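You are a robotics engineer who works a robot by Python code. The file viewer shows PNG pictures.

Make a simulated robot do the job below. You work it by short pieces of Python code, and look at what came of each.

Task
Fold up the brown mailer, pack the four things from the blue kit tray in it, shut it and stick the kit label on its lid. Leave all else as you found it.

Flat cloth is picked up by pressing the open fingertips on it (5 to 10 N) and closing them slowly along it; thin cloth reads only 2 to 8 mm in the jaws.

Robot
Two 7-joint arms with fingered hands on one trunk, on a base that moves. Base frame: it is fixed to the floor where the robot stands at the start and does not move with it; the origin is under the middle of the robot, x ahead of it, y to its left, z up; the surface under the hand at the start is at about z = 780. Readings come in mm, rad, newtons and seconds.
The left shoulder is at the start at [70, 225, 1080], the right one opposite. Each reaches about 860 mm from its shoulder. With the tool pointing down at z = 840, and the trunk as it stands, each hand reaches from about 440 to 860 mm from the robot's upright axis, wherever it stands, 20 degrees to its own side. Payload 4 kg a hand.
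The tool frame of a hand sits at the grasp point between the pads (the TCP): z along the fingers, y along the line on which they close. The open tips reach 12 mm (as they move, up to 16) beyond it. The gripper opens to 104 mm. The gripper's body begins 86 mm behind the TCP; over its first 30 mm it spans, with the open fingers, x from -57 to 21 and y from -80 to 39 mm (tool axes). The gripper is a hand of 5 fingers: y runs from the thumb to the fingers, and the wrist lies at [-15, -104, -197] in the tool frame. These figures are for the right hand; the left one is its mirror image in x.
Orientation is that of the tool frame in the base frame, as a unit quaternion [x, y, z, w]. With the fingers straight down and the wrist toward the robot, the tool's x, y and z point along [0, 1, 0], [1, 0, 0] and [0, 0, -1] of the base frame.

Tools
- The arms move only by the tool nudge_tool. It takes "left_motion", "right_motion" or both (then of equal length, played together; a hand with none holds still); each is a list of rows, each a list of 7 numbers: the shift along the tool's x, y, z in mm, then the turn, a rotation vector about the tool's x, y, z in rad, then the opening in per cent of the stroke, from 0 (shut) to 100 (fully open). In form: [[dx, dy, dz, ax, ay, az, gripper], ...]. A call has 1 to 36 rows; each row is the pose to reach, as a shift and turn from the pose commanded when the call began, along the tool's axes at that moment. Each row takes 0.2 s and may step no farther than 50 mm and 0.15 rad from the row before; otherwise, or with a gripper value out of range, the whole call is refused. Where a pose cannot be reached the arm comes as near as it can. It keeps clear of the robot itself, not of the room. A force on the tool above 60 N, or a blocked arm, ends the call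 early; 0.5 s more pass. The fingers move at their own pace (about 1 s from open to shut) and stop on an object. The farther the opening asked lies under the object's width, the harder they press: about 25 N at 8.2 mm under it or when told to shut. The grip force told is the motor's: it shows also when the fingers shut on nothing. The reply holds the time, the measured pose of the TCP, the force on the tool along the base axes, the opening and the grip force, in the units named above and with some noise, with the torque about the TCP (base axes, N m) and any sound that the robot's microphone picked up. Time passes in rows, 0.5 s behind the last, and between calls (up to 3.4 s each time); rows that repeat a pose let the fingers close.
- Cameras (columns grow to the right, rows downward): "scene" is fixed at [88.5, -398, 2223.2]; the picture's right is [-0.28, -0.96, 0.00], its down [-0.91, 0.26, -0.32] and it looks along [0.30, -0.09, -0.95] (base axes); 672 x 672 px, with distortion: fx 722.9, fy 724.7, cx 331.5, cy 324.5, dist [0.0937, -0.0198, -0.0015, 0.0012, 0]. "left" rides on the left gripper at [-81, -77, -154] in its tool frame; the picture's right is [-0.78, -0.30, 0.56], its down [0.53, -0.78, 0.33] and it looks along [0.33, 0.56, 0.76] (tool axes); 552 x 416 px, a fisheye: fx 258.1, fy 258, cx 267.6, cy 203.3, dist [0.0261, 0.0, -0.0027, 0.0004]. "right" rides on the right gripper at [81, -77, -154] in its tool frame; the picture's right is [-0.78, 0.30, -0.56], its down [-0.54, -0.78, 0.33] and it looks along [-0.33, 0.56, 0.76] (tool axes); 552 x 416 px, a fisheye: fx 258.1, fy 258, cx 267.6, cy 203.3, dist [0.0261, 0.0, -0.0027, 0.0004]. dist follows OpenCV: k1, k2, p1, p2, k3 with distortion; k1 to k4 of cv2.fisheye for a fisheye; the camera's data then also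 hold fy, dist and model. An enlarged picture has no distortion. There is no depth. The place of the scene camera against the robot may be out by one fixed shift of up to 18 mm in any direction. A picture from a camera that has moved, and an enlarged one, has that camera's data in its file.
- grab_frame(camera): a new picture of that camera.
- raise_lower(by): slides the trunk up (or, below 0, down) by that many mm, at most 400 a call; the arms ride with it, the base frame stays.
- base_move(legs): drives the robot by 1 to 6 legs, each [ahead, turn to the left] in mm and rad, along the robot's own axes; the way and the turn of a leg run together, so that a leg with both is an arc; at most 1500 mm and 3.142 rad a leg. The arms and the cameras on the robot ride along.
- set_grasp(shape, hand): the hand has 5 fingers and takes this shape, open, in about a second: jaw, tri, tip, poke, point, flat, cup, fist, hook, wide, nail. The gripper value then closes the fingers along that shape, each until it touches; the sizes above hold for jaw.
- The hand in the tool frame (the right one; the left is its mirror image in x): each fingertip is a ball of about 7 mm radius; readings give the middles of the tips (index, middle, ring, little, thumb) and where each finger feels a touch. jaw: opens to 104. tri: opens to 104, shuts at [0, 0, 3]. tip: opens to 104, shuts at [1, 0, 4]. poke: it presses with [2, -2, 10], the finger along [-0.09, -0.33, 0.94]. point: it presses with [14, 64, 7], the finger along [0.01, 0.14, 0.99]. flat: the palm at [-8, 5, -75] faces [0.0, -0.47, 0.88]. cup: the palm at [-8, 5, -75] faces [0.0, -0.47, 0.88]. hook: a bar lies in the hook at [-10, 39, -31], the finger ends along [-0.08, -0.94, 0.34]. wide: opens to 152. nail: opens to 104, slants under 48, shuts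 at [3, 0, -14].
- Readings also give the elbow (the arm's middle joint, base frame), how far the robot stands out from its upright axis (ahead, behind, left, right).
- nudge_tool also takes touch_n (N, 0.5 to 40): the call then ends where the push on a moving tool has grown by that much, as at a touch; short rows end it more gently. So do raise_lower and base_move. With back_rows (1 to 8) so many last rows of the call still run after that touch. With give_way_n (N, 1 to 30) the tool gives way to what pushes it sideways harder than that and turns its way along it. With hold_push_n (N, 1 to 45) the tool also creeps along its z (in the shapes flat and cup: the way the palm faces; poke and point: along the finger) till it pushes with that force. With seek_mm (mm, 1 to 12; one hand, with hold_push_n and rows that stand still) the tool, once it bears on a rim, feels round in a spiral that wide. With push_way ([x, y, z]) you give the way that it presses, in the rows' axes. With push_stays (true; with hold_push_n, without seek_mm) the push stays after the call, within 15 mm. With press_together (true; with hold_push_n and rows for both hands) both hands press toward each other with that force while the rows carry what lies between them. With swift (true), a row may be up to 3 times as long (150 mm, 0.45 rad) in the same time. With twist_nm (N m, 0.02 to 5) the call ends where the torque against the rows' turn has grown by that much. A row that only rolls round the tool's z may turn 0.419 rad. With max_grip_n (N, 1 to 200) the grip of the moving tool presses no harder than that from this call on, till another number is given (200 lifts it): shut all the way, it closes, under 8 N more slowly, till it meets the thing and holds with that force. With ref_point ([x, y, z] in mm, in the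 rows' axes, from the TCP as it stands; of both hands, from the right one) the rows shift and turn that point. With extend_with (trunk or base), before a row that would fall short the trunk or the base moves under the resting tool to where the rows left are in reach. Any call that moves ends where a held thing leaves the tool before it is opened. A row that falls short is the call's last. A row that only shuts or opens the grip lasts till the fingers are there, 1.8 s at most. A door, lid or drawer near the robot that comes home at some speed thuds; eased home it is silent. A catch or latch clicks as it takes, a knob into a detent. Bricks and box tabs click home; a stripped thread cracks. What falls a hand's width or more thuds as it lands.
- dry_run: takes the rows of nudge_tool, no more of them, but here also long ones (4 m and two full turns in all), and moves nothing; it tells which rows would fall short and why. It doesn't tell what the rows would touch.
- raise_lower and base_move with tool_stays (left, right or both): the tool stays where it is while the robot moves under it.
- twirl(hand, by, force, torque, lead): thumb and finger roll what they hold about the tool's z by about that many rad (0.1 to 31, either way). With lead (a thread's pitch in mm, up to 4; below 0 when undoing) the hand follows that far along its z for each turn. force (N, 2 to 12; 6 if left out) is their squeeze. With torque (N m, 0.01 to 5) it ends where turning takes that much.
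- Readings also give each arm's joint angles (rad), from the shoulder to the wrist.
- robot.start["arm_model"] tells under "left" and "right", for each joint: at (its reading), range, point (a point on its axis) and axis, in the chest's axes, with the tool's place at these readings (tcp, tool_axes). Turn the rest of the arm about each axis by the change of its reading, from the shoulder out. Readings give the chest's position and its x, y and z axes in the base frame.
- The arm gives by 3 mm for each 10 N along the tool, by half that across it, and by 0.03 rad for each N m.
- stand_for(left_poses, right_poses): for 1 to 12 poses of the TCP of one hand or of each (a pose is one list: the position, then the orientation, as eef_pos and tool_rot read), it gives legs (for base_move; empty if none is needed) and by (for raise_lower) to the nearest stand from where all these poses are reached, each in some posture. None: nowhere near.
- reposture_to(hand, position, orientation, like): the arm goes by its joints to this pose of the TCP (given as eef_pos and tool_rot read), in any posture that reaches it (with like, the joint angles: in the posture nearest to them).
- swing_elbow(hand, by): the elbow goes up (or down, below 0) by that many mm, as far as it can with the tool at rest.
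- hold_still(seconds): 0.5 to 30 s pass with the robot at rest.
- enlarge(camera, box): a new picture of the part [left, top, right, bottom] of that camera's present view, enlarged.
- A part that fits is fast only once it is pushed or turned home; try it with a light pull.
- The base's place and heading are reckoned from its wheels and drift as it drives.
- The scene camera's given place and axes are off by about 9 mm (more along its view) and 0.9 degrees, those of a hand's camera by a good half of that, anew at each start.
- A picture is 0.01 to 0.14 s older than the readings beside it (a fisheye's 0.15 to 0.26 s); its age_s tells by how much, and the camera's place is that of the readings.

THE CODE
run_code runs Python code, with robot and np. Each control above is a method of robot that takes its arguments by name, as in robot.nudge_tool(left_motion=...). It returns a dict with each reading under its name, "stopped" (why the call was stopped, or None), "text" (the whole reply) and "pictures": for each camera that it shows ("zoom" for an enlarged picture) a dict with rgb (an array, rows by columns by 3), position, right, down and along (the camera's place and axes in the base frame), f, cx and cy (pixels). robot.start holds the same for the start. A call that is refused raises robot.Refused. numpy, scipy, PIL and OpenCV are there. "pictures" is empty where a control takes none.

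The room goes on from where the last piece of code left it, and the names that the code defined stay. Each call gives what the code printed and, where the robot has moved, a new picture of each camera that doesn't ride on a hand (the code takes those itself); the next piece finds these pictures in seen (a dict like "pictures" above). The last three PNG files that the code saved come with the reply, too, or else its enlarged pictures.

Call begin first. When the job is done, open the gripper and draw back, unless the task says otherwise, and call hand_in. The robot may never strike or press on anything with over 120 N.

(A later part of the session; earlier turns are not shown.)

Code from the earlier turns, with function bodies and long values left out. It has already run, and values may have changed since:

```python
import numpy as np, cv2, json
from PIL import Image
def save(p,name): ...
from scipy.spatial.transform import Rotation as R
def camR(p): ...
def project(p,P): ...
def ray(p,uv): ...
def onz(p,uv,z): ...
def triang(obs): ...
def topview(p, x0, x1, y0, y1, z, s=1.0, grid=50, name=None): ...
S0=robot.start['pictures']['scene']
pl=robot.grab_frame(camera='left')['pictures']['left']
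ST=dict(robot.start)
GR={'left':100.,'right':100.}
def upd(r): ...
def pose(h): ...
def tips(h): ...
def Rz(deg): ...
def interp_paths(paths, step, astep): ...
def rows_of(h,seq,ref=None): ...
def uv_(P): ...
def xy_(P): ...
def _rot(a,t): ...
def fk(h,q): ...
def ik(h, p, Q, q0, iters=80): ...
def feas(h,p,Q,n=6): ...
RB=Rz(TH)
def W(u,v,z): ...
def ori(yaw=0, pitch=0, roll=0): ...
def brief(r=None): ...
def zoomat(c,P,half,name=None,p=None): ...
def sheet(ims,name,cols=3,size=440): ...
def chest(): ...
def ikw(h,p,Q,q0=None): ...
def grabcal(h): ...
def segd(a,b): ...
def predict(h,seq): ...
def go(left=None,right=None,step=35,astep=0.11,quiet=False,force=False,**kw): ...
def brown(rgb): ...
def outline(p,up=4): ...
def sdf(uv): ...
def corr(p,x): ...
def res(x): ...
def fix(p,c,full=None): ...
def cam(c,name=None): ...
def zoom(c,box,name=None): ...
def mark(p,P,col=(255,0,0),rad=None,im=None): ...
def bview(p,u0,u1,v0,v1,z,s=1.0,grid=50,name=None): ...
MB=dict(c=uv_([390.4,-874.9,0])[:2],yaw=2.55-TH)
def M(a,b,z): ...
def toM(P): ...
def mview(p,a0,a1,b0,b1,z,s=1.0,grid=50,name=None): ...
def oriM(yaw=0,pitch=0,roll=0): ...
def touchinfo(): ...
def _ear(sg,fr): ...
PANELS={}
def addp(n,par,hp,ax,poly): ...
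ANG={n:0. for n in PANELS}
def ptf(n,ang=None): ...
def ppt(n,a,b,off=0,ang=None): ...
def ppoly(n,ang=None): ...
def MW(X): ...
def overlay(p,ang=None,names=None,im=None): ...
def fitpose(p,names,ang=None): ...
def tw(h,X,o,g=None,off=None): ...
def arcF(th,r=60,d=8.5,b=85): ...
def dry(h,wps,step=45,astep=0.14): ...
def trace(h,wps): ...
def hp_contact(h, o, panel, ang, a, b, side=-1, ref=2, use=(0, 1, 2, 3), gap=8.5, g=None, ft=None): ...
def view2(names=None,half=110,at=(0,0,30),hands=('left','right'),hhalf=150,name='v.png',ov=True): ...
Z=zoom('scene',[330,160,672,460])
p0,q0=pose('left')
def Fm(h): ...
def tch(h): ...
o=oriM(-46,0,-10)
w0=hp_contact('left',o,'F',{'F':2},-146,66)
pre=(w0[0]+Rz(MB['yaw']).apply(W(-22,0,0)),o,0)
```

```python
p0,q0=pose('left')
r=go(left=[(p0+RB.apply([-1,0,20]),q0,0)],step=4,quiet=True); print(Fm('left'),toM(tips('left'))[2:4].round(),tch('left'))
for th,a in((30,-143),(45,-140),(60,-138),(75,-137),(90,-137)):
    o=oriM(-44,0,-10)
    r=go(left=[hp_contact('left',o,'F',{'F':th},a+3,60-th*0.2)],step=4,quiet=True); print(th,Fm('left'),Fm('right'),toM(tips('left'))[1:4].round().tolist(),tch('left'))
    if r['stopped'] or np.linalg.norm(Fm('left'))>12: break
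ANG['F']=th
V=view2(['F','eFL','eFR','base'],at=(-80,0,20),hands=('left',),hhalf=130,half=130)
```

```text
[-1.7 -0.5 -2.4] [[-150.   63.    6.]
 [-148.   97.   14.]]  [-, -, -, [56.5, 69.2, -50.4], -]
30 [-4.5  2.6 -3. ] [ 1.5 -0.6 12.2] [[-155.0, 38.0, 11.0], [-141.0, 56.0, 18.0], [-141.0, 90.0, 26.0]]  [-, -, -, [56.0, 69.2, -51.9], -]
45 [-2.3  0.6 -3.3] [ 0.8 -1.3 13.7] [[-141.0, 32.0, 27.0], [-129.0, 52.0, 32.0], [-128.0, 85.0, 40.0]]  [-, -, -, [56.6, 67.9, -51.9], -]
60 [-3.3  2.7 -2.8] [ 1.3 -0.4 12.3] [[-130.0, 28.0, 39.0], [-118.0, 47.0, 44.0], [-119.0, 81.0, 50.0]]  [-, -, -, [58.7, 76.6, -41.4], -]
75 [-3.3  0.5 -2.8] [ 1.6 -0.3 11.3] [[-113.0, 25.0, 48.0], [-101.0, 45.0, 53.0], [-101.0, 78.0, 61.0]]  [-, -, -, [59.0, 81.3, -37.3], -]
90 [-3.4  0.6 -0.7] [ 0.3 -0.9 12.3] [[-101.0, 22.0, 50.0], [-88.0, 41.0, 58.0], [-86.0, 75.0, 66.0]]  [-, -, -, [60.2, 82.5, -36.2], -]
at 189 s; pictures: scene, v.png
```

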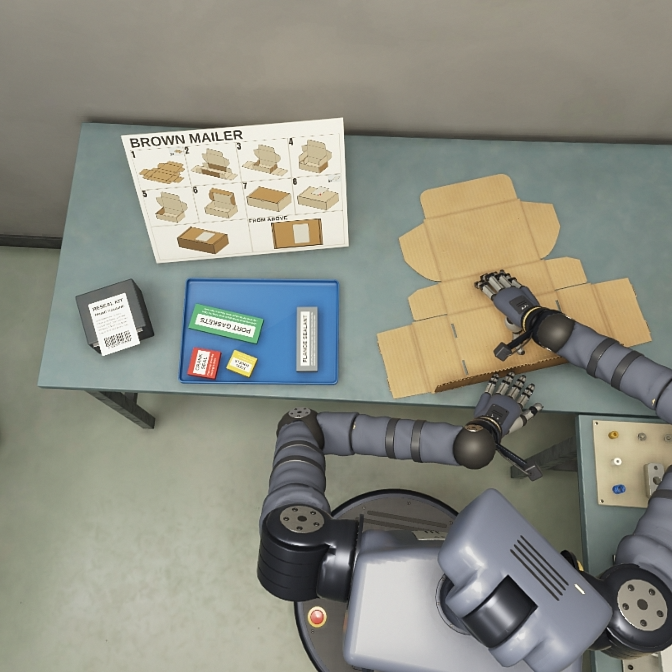

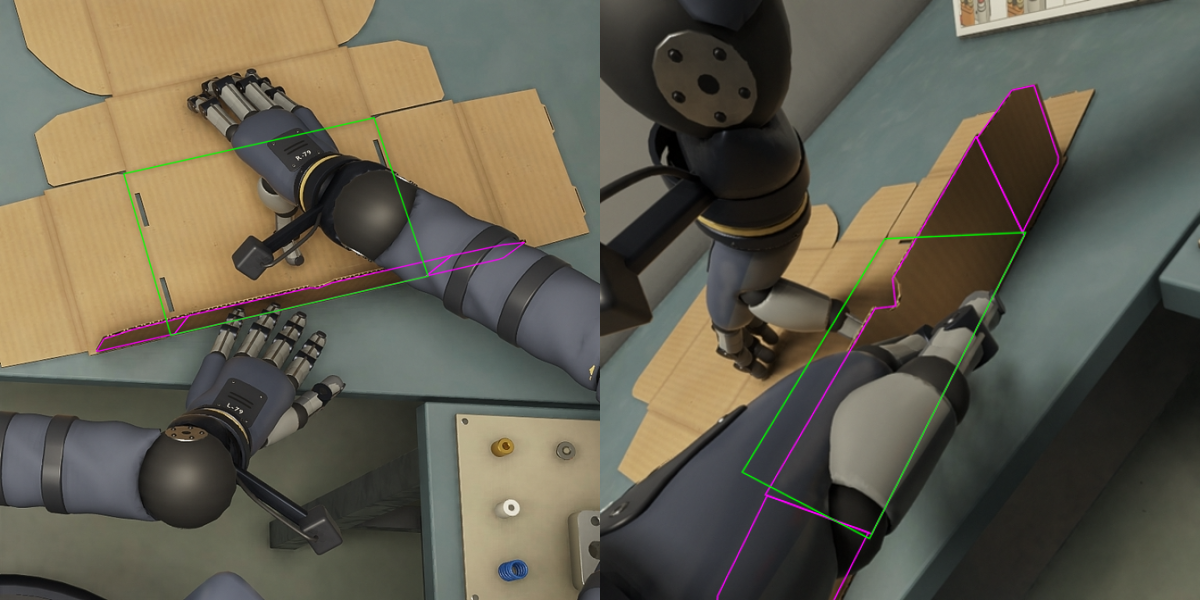

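```python
for th in(105,120):
    r=go(left=[hp_contact('left',o,'F',{'F':th},-132,42)],step=4,quiet=True); print(th,Fm('left'),Fm('right'),toM(tips('left'))[1:4].round().tolist(),tch('left'))
ANG['F']=120
V=view2(['F','eFL','eFR','base'],at=(-80,0,20),hands=('left',),hhalf=130,half=130,name='v0.png')
r=go(left=[hp_contact('left',o,'F',{'F':90},-132,42),hp_contact('left',o,'F',{'F':65},-135,42)],step=5,quiet=True);print(Fm('left'),tch('left'))
ANG['F']=90
V=view2(['F','eFL','eFR','base'],at=(-80,0,20),hands=('left',),hhalf=130,half=130)
```

```text
105 [-3.5 -0.6  0.5] [ 1.8  1.1 11.2] [[-83.0, 21.0, 52.0], [-73.0, 41.0, 56.0], [-69.0, 73.0, 67.0]]  [-, -, [36.2, 103.3, -21.2], [58.9, 84.3, -38.5], -]
120 [-5.  -0.1  0.5] [ 2.1 -0.3 11. ] [[-71.0, 21.0, 48.0], [-59.0, 41.0, 54.0], [-58.0, 73.0, 62.0]]  [-, -, [35.8, 103.9, -23.2], -, -]
[-0.1 -0.1  0.6]
at 194 s; pictures: scene, v0.png, v.png
```

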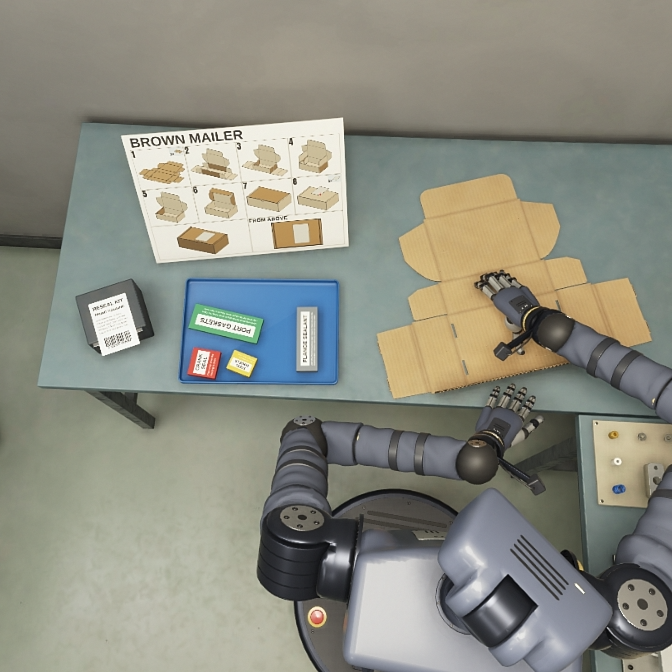

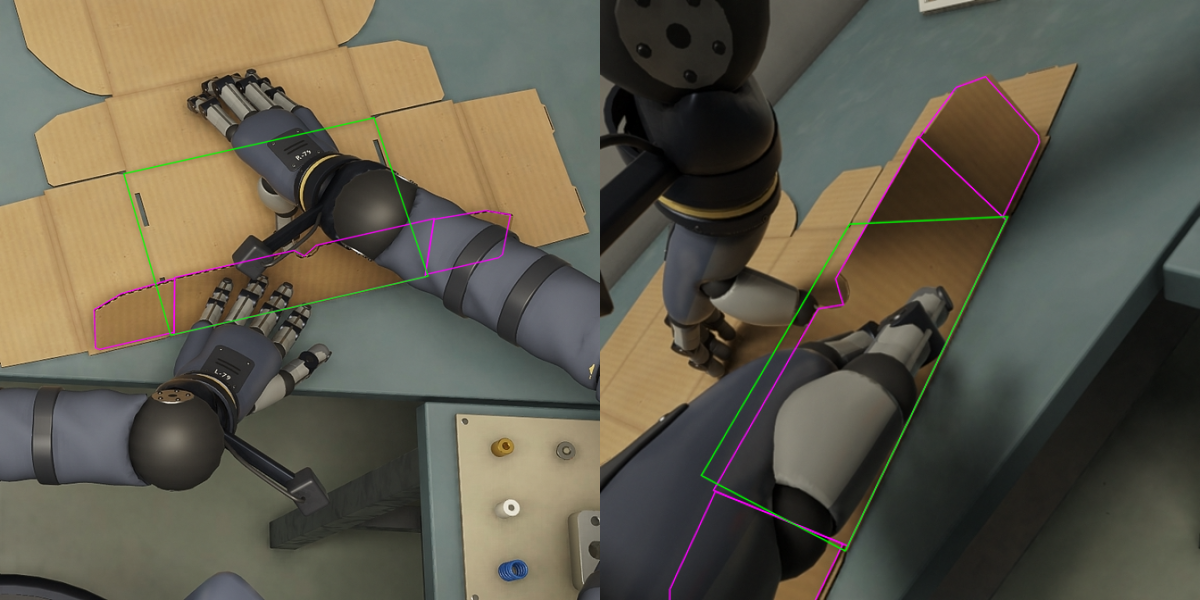

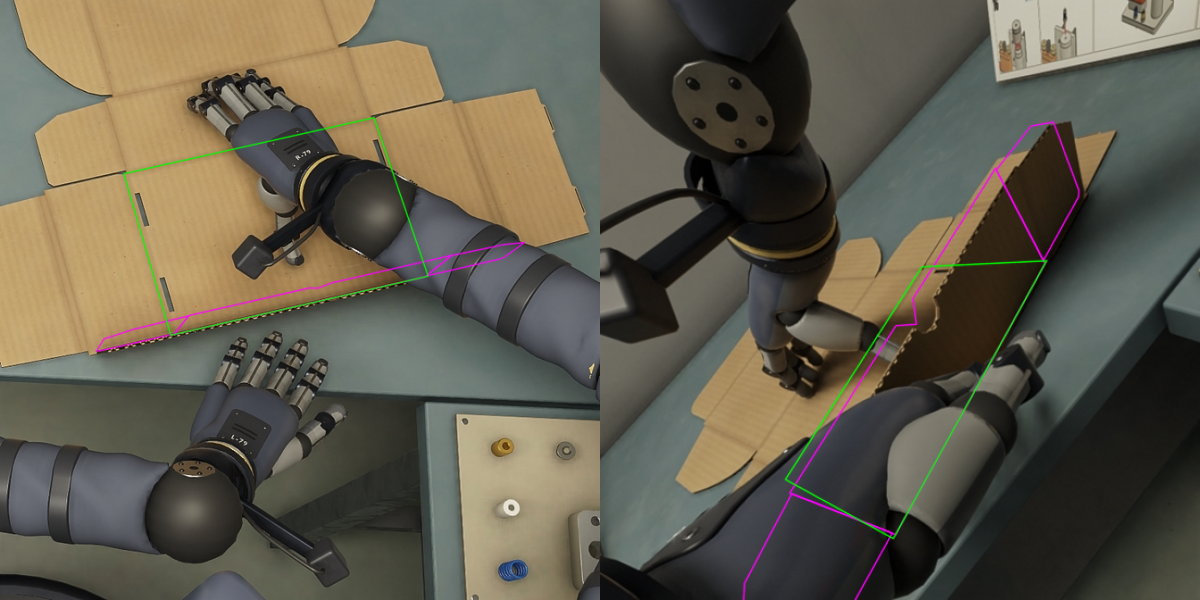

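```python
def gradim(p,sig=1.2):
    f=cv2.GaussianBlur(np.asarray(p['rgb']).astype(np.float32),(0,0),sig); f=np.log(f+12)
    return cv2.Sobel(f,cv2.CV_32F,1,0)/8,cv2.Sobel(f,cv2.CV_32F,0,1)/8
def edgescore(p,G,names,ang):
    s=0
    for n in names:
        Q=ppoly(n,ang); Q0=PANELS[n][3]
        for i in range(len(Q)):
            j=(i+1)%len(Q); k=max(2,int(np.linalg.norm(Q[i]-Q[j])/3))
            u=project(p,MW(np.linspace(Q[i],Q[j],k))); d=u[-1]-u[0]; L=np.linalg.norm(d)
            if L<1: continue
            nn=np.array([-d[1],d[0]])/L; H,Wd=G[0].shape[:2]
            ok=(u[:,0]>1)&(u[:,0]<Wd-2)&(u[:,1]>1)&(u[:,1]<H-2)
            if not ok.any(): continue
            m=u[ok].astype(np.float32)[None]
            g=cv2.remap(G[0],m[...,0],m[...,1],cv2.INTER_LINEAR)*nn[0]+cv2.remap(G[1],m[...,0],m[...,1],cv2.INTER_LINEAR)*nn[1]
            s+=np.minimum(np.linalg.norm(g[0],axis=-1),0.12).sum()
    return s
def fitang(ps,j,names,lo,hi,st=0.5,setit=True):
    Gs=[gradim(p) for p in ps]; th=np.arange(lo,hi+.01,st); S=np.zeros((len(ps),len(th)))
    for k,t in enumerate(th):
        A=dict(ANG); A[j]=t
        for i,(p,G) in enumerate(zip(ps,Gs)): S[i,k]=edgescore(p,G,names,A)
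    b=th[np.argmax(S.sum(0))]; print(j,'=',b,'per view',th[np.argmax(S,1)])
    if setit: ANG[j]=float(b)
    return b
fitang(V,'F',['F','eFR'],60,100)
upd(robot.hold_still(seconds=20))
V=view2(['F','eFL','eFR','base'],at=(-80,0,20),hands=('left',),hhalf=130,half=130); fitang(V,'F',['F','eFR'],60,100)
r=go(left=[hp_contact('left',o,'F',{'F':th},-132,42) for th in(80,95,110,120)],step=5,quiet=True);print(Fm('left'),tch('left'))
r=go(left=[hp_contact('left',o,'F',{'F':th},-132,42) for th in(127,133)],step=3,quiet=True);print(Fm('left'),Fm('right'),tch('left'))
V=view2(['F','eFL','eFR','base'],at=(-80,0,20),hands=('left',),hhalf=130,half=130,name='v0.png'); fitang(V,'F',['F','eFR'],115,145)
r=go(left=[hp_contact('left',o,'F',{'F':th},-134,42) for th in(110,90,65)],step=6,quiet=True);print(Fm('left'),tch('left'))
V=view2(['F','eFL','eFR','base'],at=(-80,0,20),hands=('left',),hhalf=130,half=130); fitang(V,'F',['F','eFR'],60,100)
V=view2(['F','eFL','eFR','base'],at=(-80,0,20),hands=('left',),hhalf=130,half=130)
```

```text
F = 77.5 per view [78.5 77. ]
F = 79.0 per view [78.5 79.5]
[-3.6  0.4  0.9]  [-, -, [35.5, 104.4, -21.8], -, -]
[-4.6 -0.5  1.6] [ 2.2 -0.7 12.8]  [-, -, [37.0, 105.9, -24.7], -, -]
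F = 130.0 per view [130.5 129. ]
[-0.3  1.1  0.2] 
F = 93.0 per view [80.  91.5]
at 222 s; pictures: scene, v0.png, v.png
```

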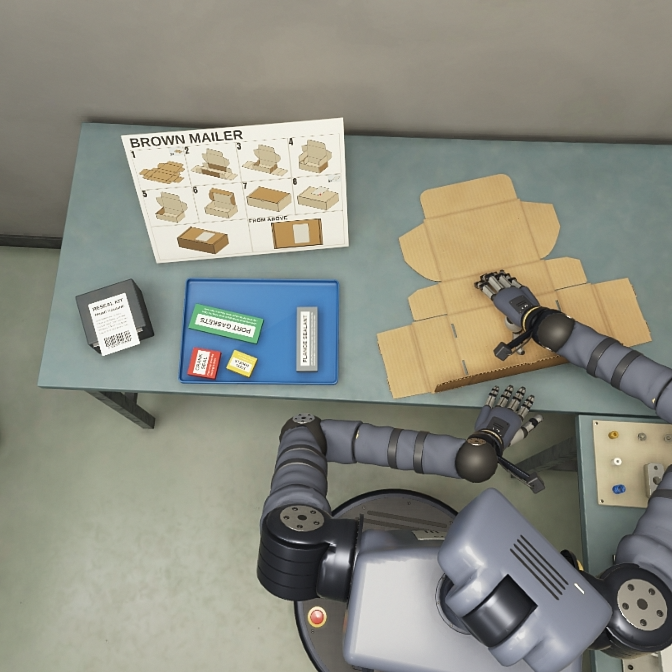

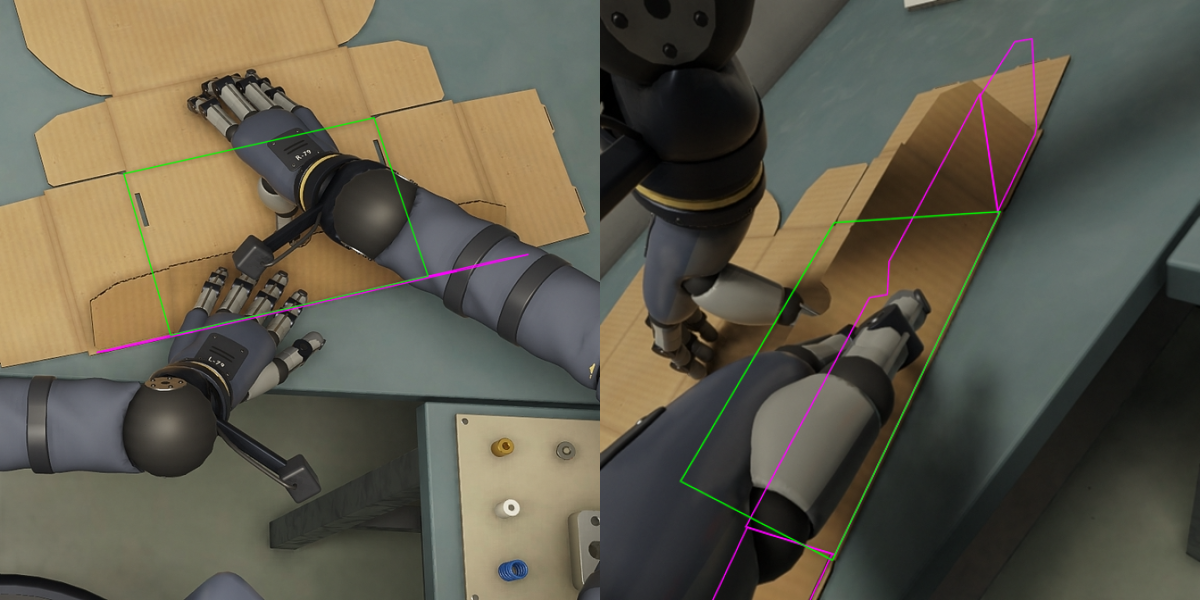

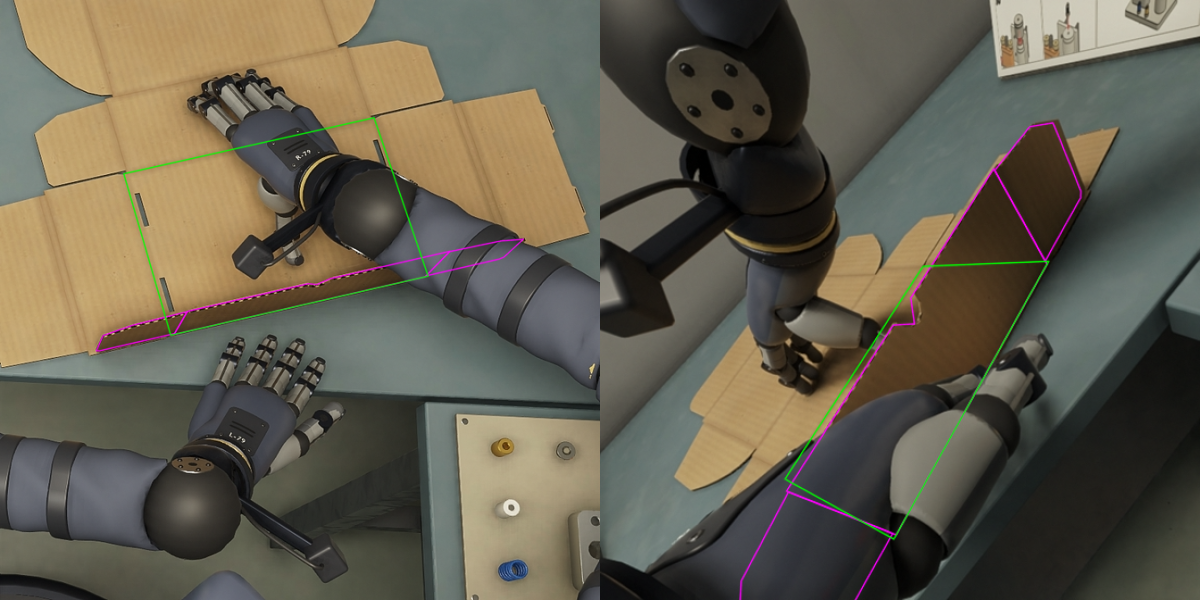

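```python
ANG['F']=92
r=go(left=[(W(430,-560,850),ori(-45,0,0),0),(W(560,-400,900),ori(-45,0,0),0),(W(640,-300,930),ori(-50,5,0),0)],quiet=True)
p0,q0=pose('right')
r=go(right=[(p0+[0,0,30],q0,100),(M(20,20,120),oriM(5,0,0),100)],quiet=True)
upd(robot.set_grasp(shape='jaw',hand='right')); GR['right']=100
o=oriM(0,0,0)
r=go(right=[(M(-77,45,120),o,40)]); 
r=go(right=[(M(-77,45,50),o,40)],step=15); print(toM(tips('right')))
V=view2(['F','eFL','eFR','base'],at=(-70,30,40),hands=('right',),hhalf=130,half=130)
```

```text
L [ 643.  -301.1  930.4] F [-0.1  0.4  0.8] op 0.1 gf 0.1 elb [ 345.   10. 1124.] q [ 0.93  1.25 -1.03  1.97  1.45 -0.85 -0.13]
R [ 572.6 -665.7  897.3] F [-0.6  0.9  0.5] op 42.3 gf 0.1 elb [ 363. -993. 1162.] q [ 1.49  0.82 -1.8   2.17  0.75 -1.06  1.21]
L [ 643.1 -301.5  931. ] F [-0.6 -0.4 -0.1] op 0.1 gf 0.2 elb [ 345.   10. 1124.] q [ 0.96  1.26 -1.05  1.98  1.46 -0.85 -0.12]
R [ 568.  -673.   831.9] F [-0.4 -0.6 -0.2] op 40.3 gf 0.1 elb [ 362. -988. 1127.] q [ 1.37  0.82 -1.87  2.11  0.57 -0.97  1.27]
[[ -51.06   48.3    48.03]
 [ -50.75   30.61   47.03]
 [ -50.65   14.09   50.84]
 [ -48.54   -0.88   63.65]
 [-108.06   41.57   48.7 ]]
at 230 s; pictures: scene, v.png
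```

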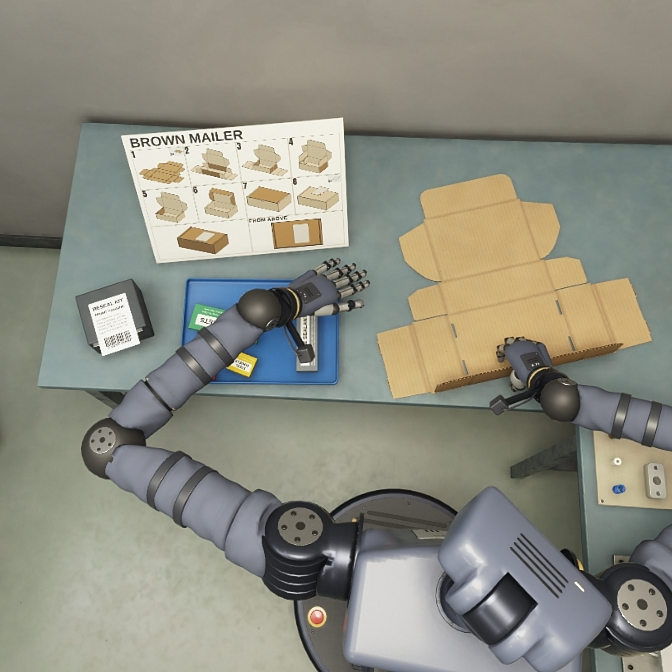

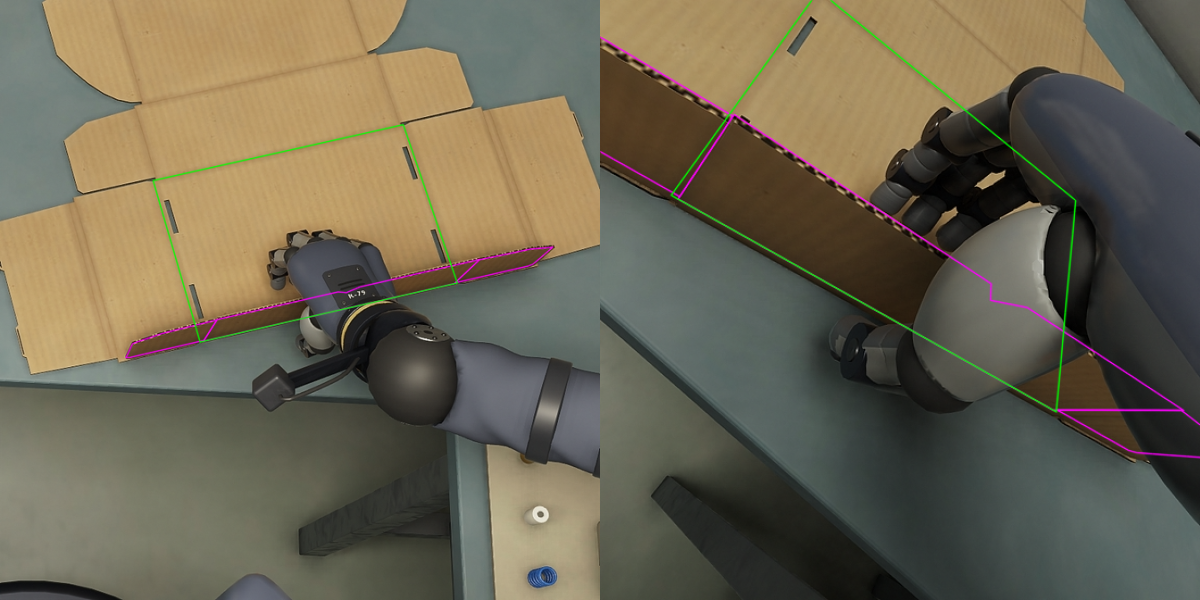

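```python
CMD={'left':None,'right':None}
def sync(h,n=2):
    ps=[];qs=[]
    for i in range(n):
        upd(robot.hold_still(seconds=0.5)); p,q=pose(h); ps.append(p); qs.append(q.as_quat())
    p=np.mean(ps,0); q=R.from_quat(qs).mean()
    F=np.array(ST.get(h+'_mean force',[0,0,0]),float); Ft=q.inv().apply(F)
    CMD[h]=(p-q.apply(Ft*[.15,.15,.3]),q); return CMD[h]
def cpose(h):
    if CMD[h] is None or np.linalg.norm(CMD[h][0]-pose(h)[0])>14: sync(h)
    return CMD[h]
def interp_paths(paths,step,astep):
    out={h:[] for h in paths}; prev={h:cpose(h)+(GR[h],) for h in paths}
    n=len(next(iter(paths.values())))
    for i in range(n):
        k=1
        for h in paths:
            p,q,g=paths[h][i]; p0,q0,g0=prev[h]
            k=max(k,int(np.ceil(np.linalg.norm(np.asarray(p)-p0)/step-1e-6)),int(np.ceil((q0.inv()*q).magnitude()/astep-1e-6)))
        for h in paths:
            p,q,g=paths[h][i]; p0,q0,g0=prev[h]; p=np.asarray(p,float)
            if g is None: g=g0
            rv=(q0.inv()*q).as_rotvec()
            for j in range(1,k+1):
                t=j/k; out[h].append((p0+(p-p0)*t,q0*R.from_rotvec(rv*t),g0+(g-g0)*t))
            prev[h]=(p,q,g)
    return out
def go(left=None,right=None,step=35,astep=0.11,quiet=True,force=False,**kw):
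    paths={h:w for h,w in(('left',left),('right',right)) if w is not None}
    d=interp_paths(paths,step,astep); n=len(next(iter(d.values())))
    ref={h:cpose(h) for h in d}
    for h in d:
        em,dm,q,pts=predict(h,d[h])
        if em>0.02 or dm<140:
            print('PLAN WARN',h,'ik err',round(em,3),'col dist',round(dm),q)
            if not force: raise RuntimeError('plan')
    for s in range(0,n,36):
        a={h+'_motion':rows_of(h,d[h][s:s+36],ref[h]) for h in d}
        r=upd(robot.nudge_tool(**a,**kw))
        for h in d: GR[h]=d[h][s:s+36][-1][2]; ref[h]=d[h][s:s+36][-1][:2]; CMD[h]=ref[h]
        bad=r['stopped'] or 'out of reach' in r['text'] or 'fell short' in r['text']
        if bad or 'hold_push_n' in kw or 'give_way_n' in kw:
            for h in d: CMD[h]=None
        if bad:
            if not r['stopped']: quiet=False
            break
        if 'hold_push_n' not in kw and any(np.linalg.norm(pose(h)[0]-ref[h][0])>12 for h in d):
            print('OFF TARGET',{h:uv_(pose(h)[0]-ref[h][0]) for h in d}); quiet=False; r['stopped']='off target'; break
    for k in('sound','heard','click','thud'):
        for ln in r['text'].split('\n'):
            if k in ln and quiet: print('  |',ln)
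    if not quiet: brief(r)
    elif r['stopped']: print('STOPPED:',r['stopped'][:110])
    return r
def dry(h,wps,step=45,astep=0.14):
    d=interp_paths({h:wps},step,astep)[h]
    if len(d)>36: d=[d[int(i)] for i in np.linspace(0,len(d)-1,36)]
    r=robot.dry_run(**{h+'_motion':rows_of(h,d,cpose(h))}); print(r['text'].split('\n')[0][:400])
sync('right'); print([k for k in ST if 'mean' in k])
o=oriM(0,0,0)
r=go(right=[(M(-77,40,50),o,40)])
r=go(right=[(M(-77,40,50),o,0)]*3,max_grip_n=25,quiet=False)
p0,q0=cpose('right')
old=dict(MB); wps=[(p0+[0,0,4],q0,0)]
rel=toM(p0)
for t in np.linspace(0,1,5)[1:]:
    MB['c']=old['c']+(np.array([635,-628])-old['c'])*t; MB['yaw']=old['yaw']*(1-t)
    wps.append((MW(rel+[0,0,4]),oriM(0,0,0),0))
r=go(right=wps,step=6,astep=0.03,quiet=False)
Z=zoom('scene',[330,160,672,460]); fitpose(Z,['B','lid','T','eBL','eBR','IL','IR','wL','wR','SL']); Image.fromarray(overlay(Z)).save('ov.png')
```

```text
['left_mean force', 'right_mean force']
  | left_mean force: [-0.08, -0.05, 0.01]
  | right_mean force: [-0.06, -0.01, 0.28]
  | right_touch: [[5.0, 1.6, 5.5], [-11.0, -0.3, 3.5], [-27.8, -1.8, 1.5], [-41.6, -4.2, -12.6], [0.2, -1.8, 3.2]]
L [ 643.2 -301.5  930.9] F [ 0.9 -0.5 -0.2] op 0.1 gf 0.0 elb [ 345.   10. 1124.] q [ 0.96  1.26 -1.05  1.98  1.46 -0.85 -0.12]
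R [ 569.  -673.   830.8] F [0.3 0.8 1.2] op 0.1 gf 24.8 elb [ 361. -987. 1131.] q [ 1.37  0.81 -1.87  2.1   0.57 -0.97  1.26]
  | right_touch: [[6.2, 2.2, 5.1], [-9.4, 0.2, 3.0], [-26.4, -3.0, 0.0], -, [-0.3, -1.6, 3.4]]
L [ 643.1 -301.4  930.9] F [ 0.3  0.6 -0.9] op 0.1 gf 0.1 elb [ 345.   10. 1124.] q [ 0.96  1.26 -1.05  1.98  1.46 -0.85 -0.12]
R [ 557.7 -588.2  832.8] F [-0.1  0.8 -0.4] op 0.1 gf 24.8 elb [ 428. -905. 1095.] q [ 1.29  0.48 -1.8   2.08  0.52 -1.41  1.66]
pose [ 627.17 -641.26   -9.66] inliers 0.2918552036199095
at 238 s; pictures: scene, ov.png
```

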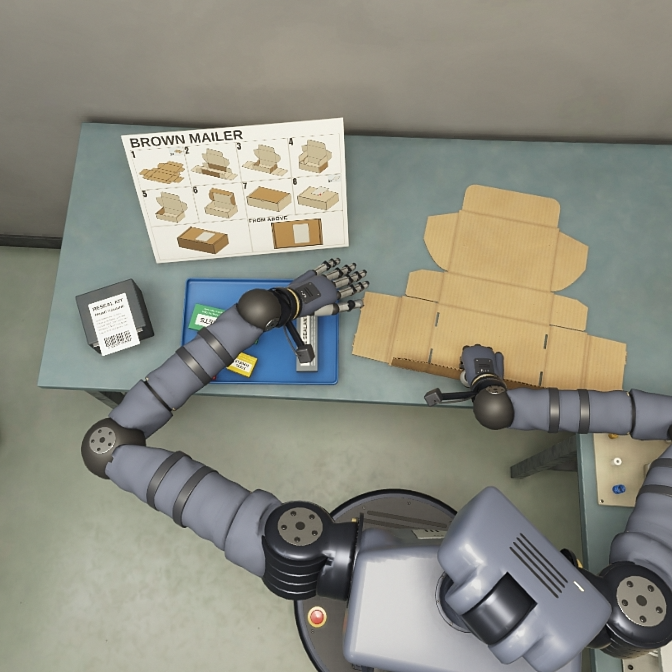

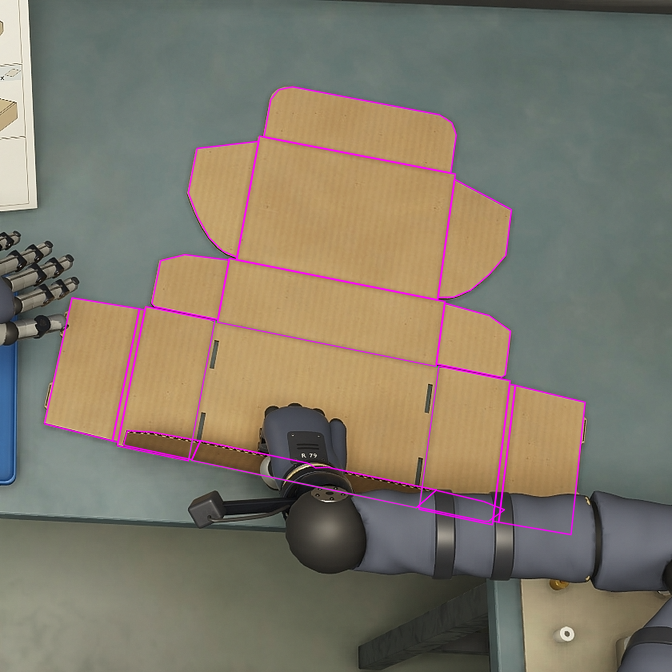

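```python
def carry(h,c,yaw,dz=0,step=6):
    p0,q0=cpose(h); rel=toM(p0); old=dict(MB); wps=[]
    for t in np.linspace(0,1,5)[1:]:
        MB['c']=old['c']+(np.array(c,float)-old['c'])*t; MB['yaw']=old['yaw']+(yaw-old['yaw'])*t
        wps.append((MW(rel+[0,0,dz*t]),Rz(MB['yaw']-old['yaw'])*q0,GR[h]))
    return go(**{h:wps},step=step,astep=0.03)
r=carry('right',[632,-628],2)
FLAT=['B','lid','T','eBL','eBR','IL','IR','wL','wR','SL']
Z=zoom('scene',[330,160,672,460]); fitpose(Z,FLAT); Image.fromarray(overlay(Z)).save('ov.png')
# plan the left hand's spatula pose
for yaw,pitch in[(-90,15),(-85,18)]:
    o=oriM(yaw,pitch,0); w=tw('left',(150,100,12),o); q,e,pts=ikw('left',w[0],o)
    print(toM(w[0]+o.apply(np.array(ST['left_fingertips']))).round(),q,e,pts[3].round(),pts[5].round(), 'cam',uv_(w[0]+o.apply([-81,-77,-154])).round())
    w=tw('left',(150,230,12),o); print('   start cam',uv_(w[0]+o.apply([-81,-77,-154])).round(),'wrist',uv_(w[0]+o.apply([15,-104,-197])).round())
```

```text
pose [ 628.6  -632.36   -1.87] inliers 0.2907239819004525
[[128. 112.  11.]
 [150. 102.   7.]
 [171. 112.  11.]
 [194. 134.  20.]
 [ 99. 156.  26.]] [ 1.1   0.16 -1.03  0.12  2.02 -1.3  -1.88] 0.01109468176306068 [ 508. -289. 1042.] [ 790. -288.  912.] cam [ 697. -323.  875.]
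   start cam [ 701. -193.  875.] wrist [ 798. -159.  910.]
[[127. 110.  10.]
 [150. 102.   7.]
 [170. 113.  10.]
 [191. 138.  19.]
 [ 94. 152.  23.]] [ 0.98  0.31 -1.01  0.48  2.04 -1.16 -1.71] 0.0003330421140483369 [ 487. -235. 1011.] [ 772. -282.  897.] cam [ 678. -327.  864.]
   start cam [ 682. -197.  864.] wrist [ 776. -153.  897.]
at 240 s; pictures: scene, ov.png
```

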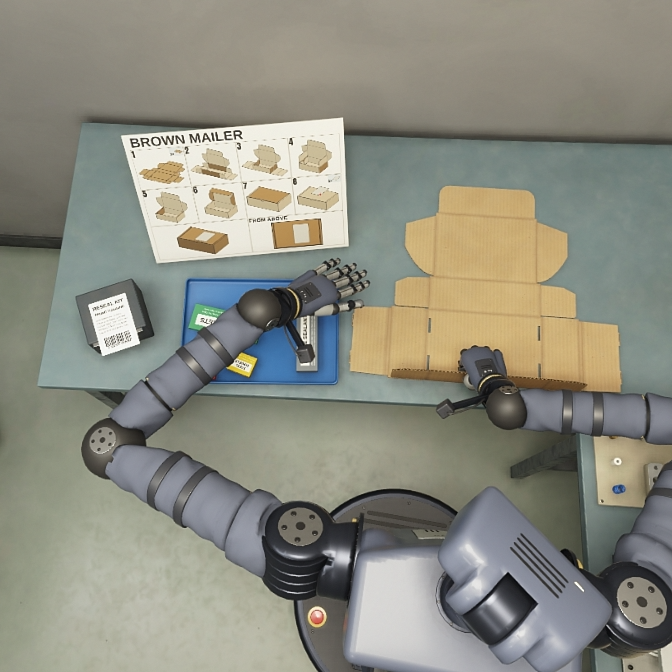

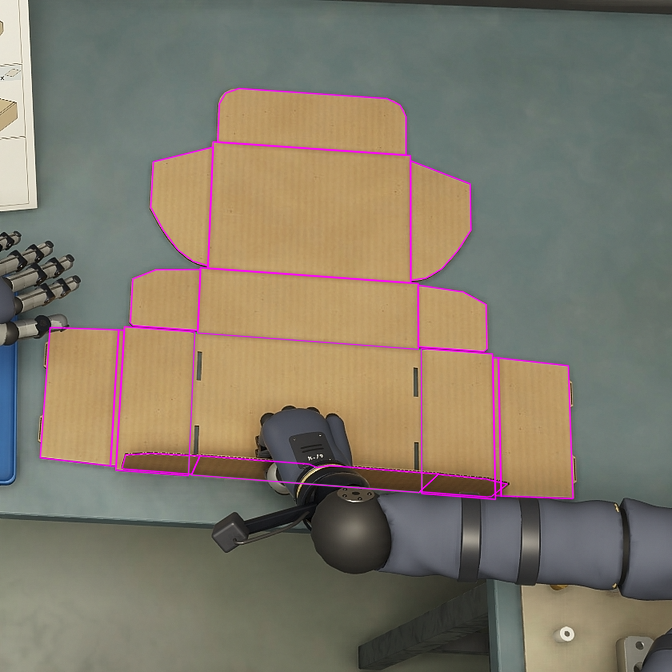

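```python
r=carry('right',[603,-632],11)
Z=zoom('scene',[330,160,672,460]); fitpose(Z,FLAT); Image.fromarray(overlay(Z)).save('ov.png'); brief()
for yaw,pitch in[(-90,15),(-90,18)]:
    o=oriM(yaw,pitch,0); w=tw('left',(150,100,12),o); q,e,pts=ikw('left',w[0],o)
    print(toM(w[0]+o.apply(np.array(ST['left_fingertips']))).round(),q,e,pts[3].round(),pts[5].round(), 'cam',uv_(w[0]+o.apply([-81,-77,-154])).round())
    w=tw('left',(150,215,12),o); print('   start cam',uv_(w[0]+o.apply([-81,-77,-154])).round(),'wrist',uv_(w[0]+o.apply([15,-104,-197])).round(),'flange',uv_(w[0]+o.apply([15,-50,-128])).round())
zoomat('left',W(650,-280,800),110,'l.png');
```

```text
pose [ 602.13 -632.38   10.38] inliers 0.28054298642533937
L [ 643.1 -301.5  930.9] F [-0.1 -0.1  1.2] op 0.1 gf 0.1 elb [ 346.    6. 1124.] q [ 0.96  1.26 -1.05  1.98  1.46 -0.85 -0.12]
R [ 520.  -606.4  833.9] F [ 0.4 -0.8  0. ] op 0.1 gf 24.5 elb [ 392. -955. 1118.] q [ 1.35  0.68 -1.89  2.22  0.49 -1.08  1.32]
[[128. 113.  10.]
 [150. 102.   7.]
 [171. 112.  11.]
 [194. 134.  20.]
 [ 99. 156.  26.]] [ 0.8   0.67 -1.09  1.18  1.96 -0.84 -1.31] 5.005383551038643e-05 [ 428. -121. 1001.] [ 691. -261.  910.] cam [ 603. -315.  875.]
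   start cam [ 582. -202.  875.] wrist [ 670. -148.  910.] flange [ 683. -217.  857.]
[[128. 113.   9.]
 [150. 102.   7.]
 [171. 111.  10.]
 [195. 135.  19.]
 [ 99. 156.  23.]] [ 0.77  0.66 -1.05  1.14  2.02 -0.85 -1.4 ] 0.0001750984207039248 [ 424. -125.  992.] [ 690. -255.  897.] cam [ 602. -311.  864.]
   start cam [ 582. -198.  864.] wrist [ 669. -143.  897.] flange [ 682. -214.  848.]
at 242 s; pictures: scene, ov.png, l.png
```

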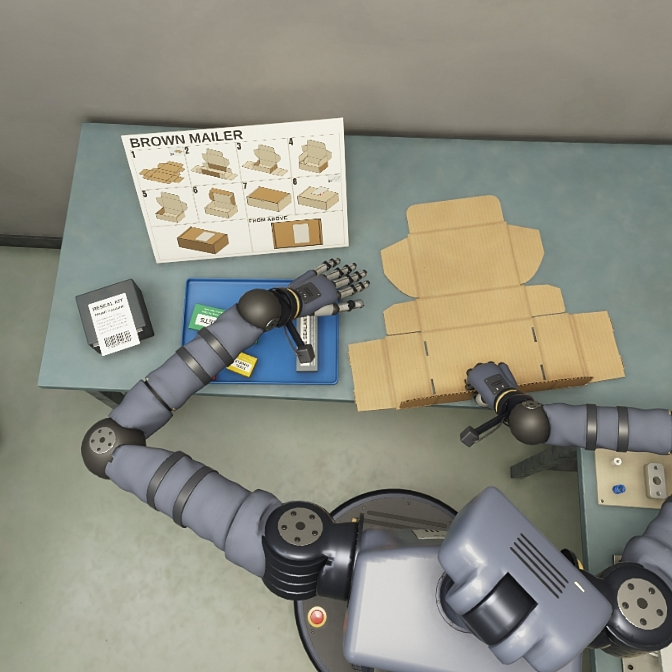

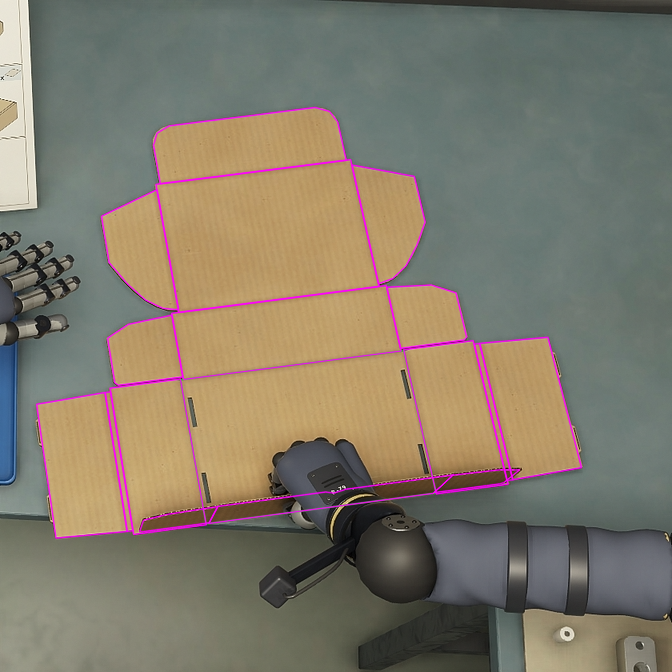

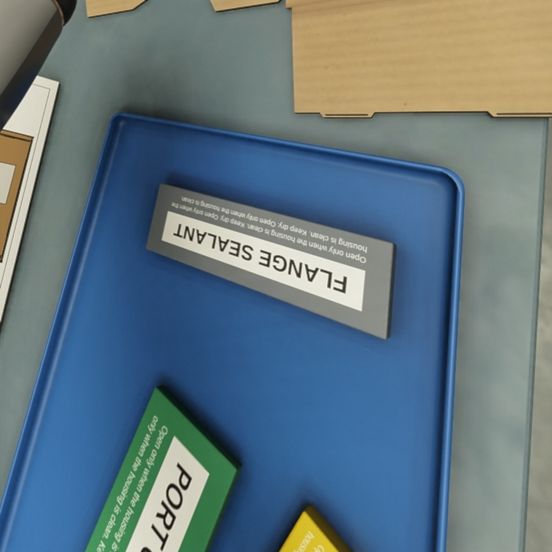

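```python
def sweep(pa,pb,u0,u1,v0,v1,zs):
    best=[]
    for z in zs:
        A=cv2.cvtColor(bview(pa,u0,u1,v0,v1,z,1.0,0),cv2.COLOR_RGB2GRAY).astype(np.float32); B=cv2.cvtColor(bview(pb,u0,u1,v0,v1,z,1.0,0),cv2.COLOR_RGB2GRAY).astype(np.float32)
        A=cv2.GaussianBlur(A,(0,0),1.2);B=cv2.GaussianBlur(B,(0,0),1.2)
        m=cv2.matchTemplate(A,B[2:-2,2:-2],cv2.TM_CCOEFF_NORMED); best.append(m.max())
    k=int(np.argmax(best)); return zs[k],round(float(best[k]),2)
PT=zoomat('left',W(650,-200,800),150); ST0=fix(S0,'scene')
PL0=fix(pl,'left')
bview(PT,500,800,-360,20,810,2,20,'a.png'); bview(ST0,500,800,-360,20,810,2,20,'b.png')
print(sweep(PT,ST0,570,690,-285,-245,np.arange(785,850,1.)))
```

```text
(np.float64(794.0), 0.88)
at 242 s; pictures: a.png, b.png
```

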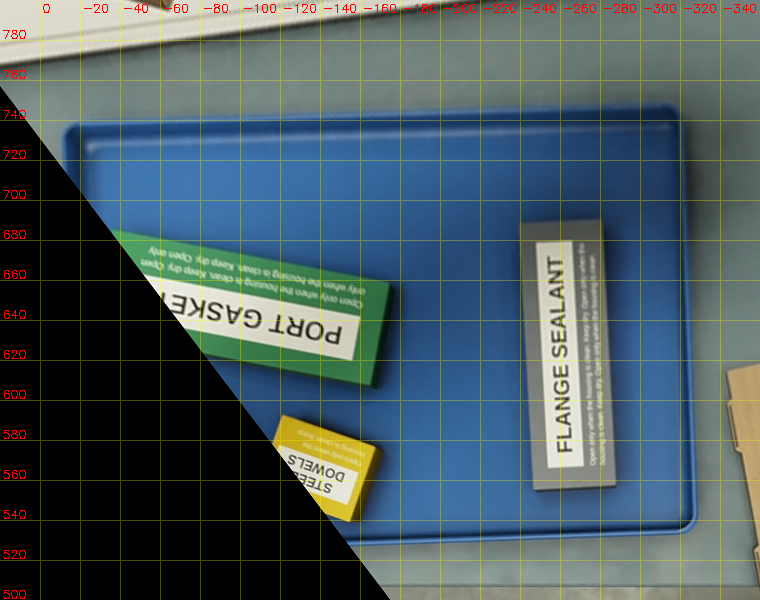

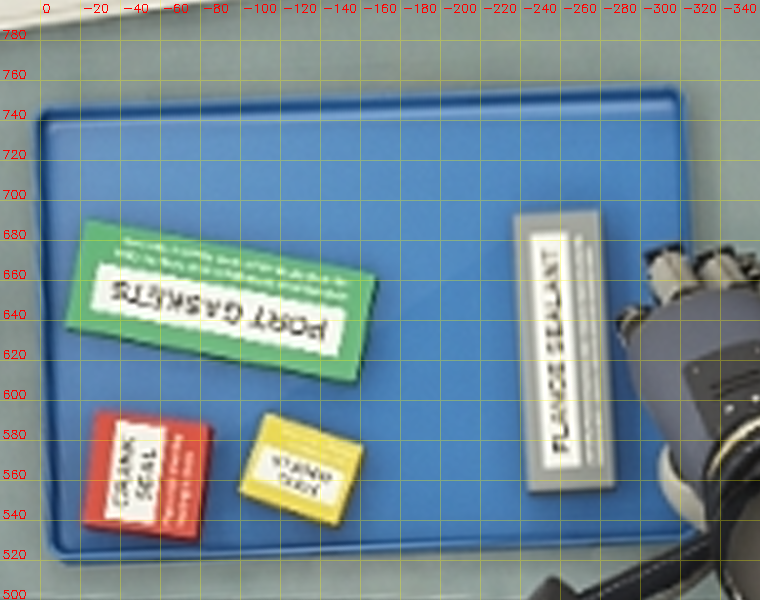

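```python
sync('left')
o=oriM(-90,10,0)
r=go(left=[tw('left',(150,215,90),o)]);
r=go(left=[tw('left',(150,215,14),o)],step=12); print(toM(tips('left')).round())
p0,q0=cpose('right'); PINCH=(p0.copy(),q0)
ax=Rz(MB['yaw']).apply(W(1,0,0))
r=go(right=[(p0+[0,0,50]+ax*3,q0,0),(p0+[0,0,105]+ax*12,R.from_rotvec(ax*np.radians(4))*q0,0)],step=8,quiet=False)
V=view2(at=(120,120,30),hands=('left',),hhalf=130,half=150,ov=False)
```

```text
[[127. 229.  13.]
 [148. 217.   9.]
 [170. 226.  13.]
 [193. 248.  25.]
 [ 98. 269.  33.]]
  | right_touch: [[5.9, 2.2, 4.7], [-10.9, 0.7, 2.6], [-27.0, -3.1, 0.3], [-40.8, -3.8, -12.5], [-0.9, -1.6, 2.9]]
L [ 680.3 -296.7  756.5] F [-0.   0.7 -0.1] op 0.1 gf 0.1 elb [ 392.  -60. 1028.] q [ 0.73  0.9  -1.02  1.26  1.98 -0.96 -1.38]
R [ 531.4 -603.6  938.8] F [ 0.3  1.2 -1.6] op 0.1 gf 25.8 elb [ 388. -973. 1179.] q [ 1.57  0.75 -1.76  2.3   0.84 -1.08  1.23]
at 250 s; pictures: scene, v.png
```

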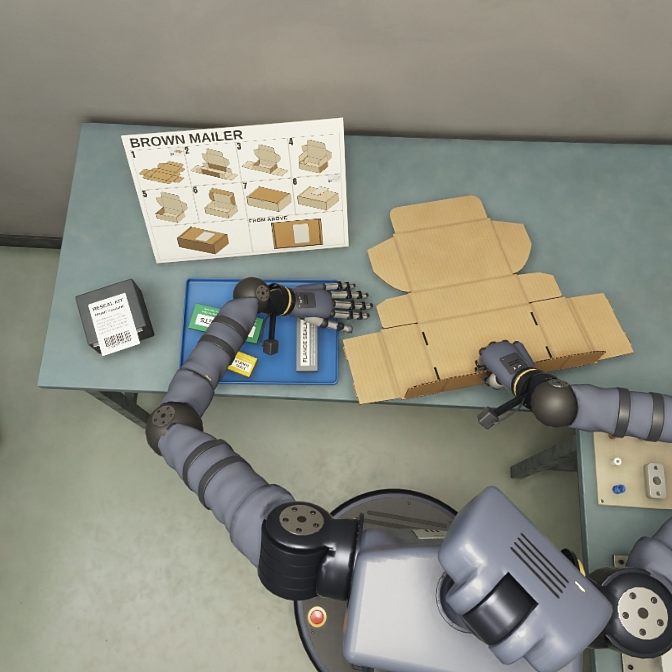

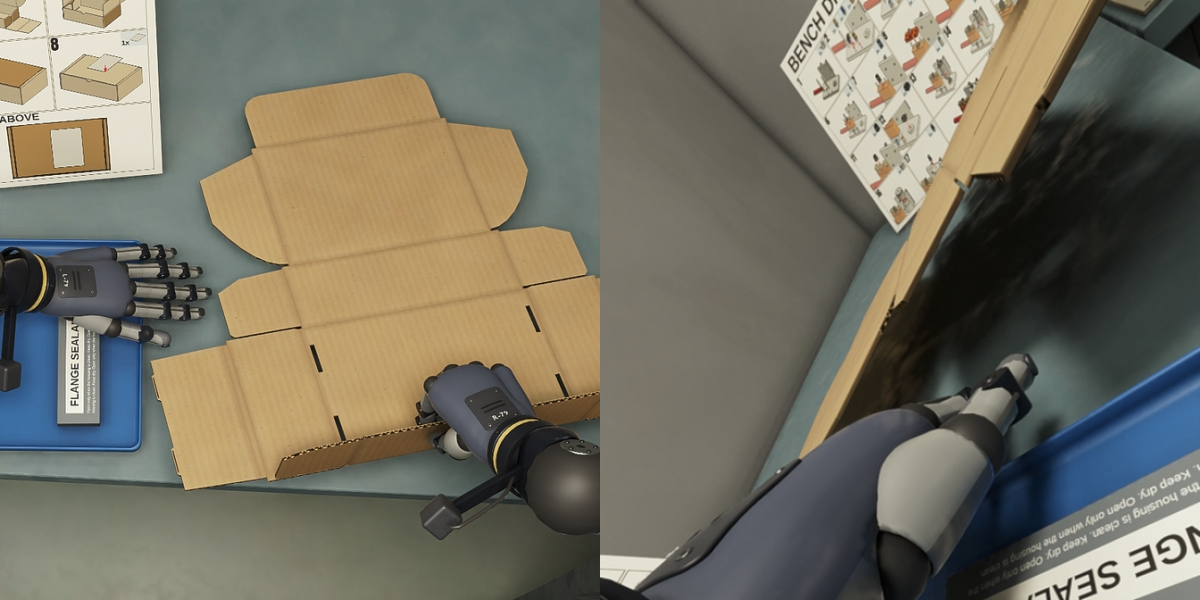

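```python
def sp(V,i,xy,size=600):
    H=V[i]['rgb'].shape[0]; return (V[i],(np.array(xy,float)-[size*i,0]+0.5)*H/size-0.5)
X,e=triang([sp(V,0,(231,338)),sp(V,1,(905,302))]); print(toM(X),e)
X,e=triang([sp(V,0,(152,362)),sp(V,1,(1003,178))]); print(toM(X),e)
r=go(left=[tw('left',(152,160,14),o),tw('left',(152,98,14),o)],step=6,touch_n=3,quiet=False)
V=view2(at=(120,120,30),hands=('left',),hhalf=130,half=150,ov=False)
```

```text
[101.99 208.74  61.78] [22.590525043975163, 22.59052504397526]
[ 57.64 287.92  86.96] [0.09751564371132469, 0.09751564371117998]
  | left_touch: [-, -, -, [52.1, 28.7, -83.2], -]
  | right_touch: [[6.0, 2.8, 4.9], [-10.5, 0.5, 3.2], [-27.5, -2.8, -0.6], [-41.2, -4.4, -13.3], [-1.4, -2.1, 3.1]]
L [ 703.3 -412.3  756.6] F [ 0.3  0.1 -0.5] op 0.1 gf 0.0 elb [ 434. -121. 1011.] q [ 0.84  0.68 -1.12  1.24  1.82 -0.86 -1.15]
R [ 531.6 -604.2  939.3] F [ 0.   0.2 -1.1] op 0.1 gf 24.3 elb [ 388. -973. 1179.] q [ 1.57  0.75 -1.76  2.3   0.84 -1.08  1.23]
at 256 s; pictures: scene, v.png
```

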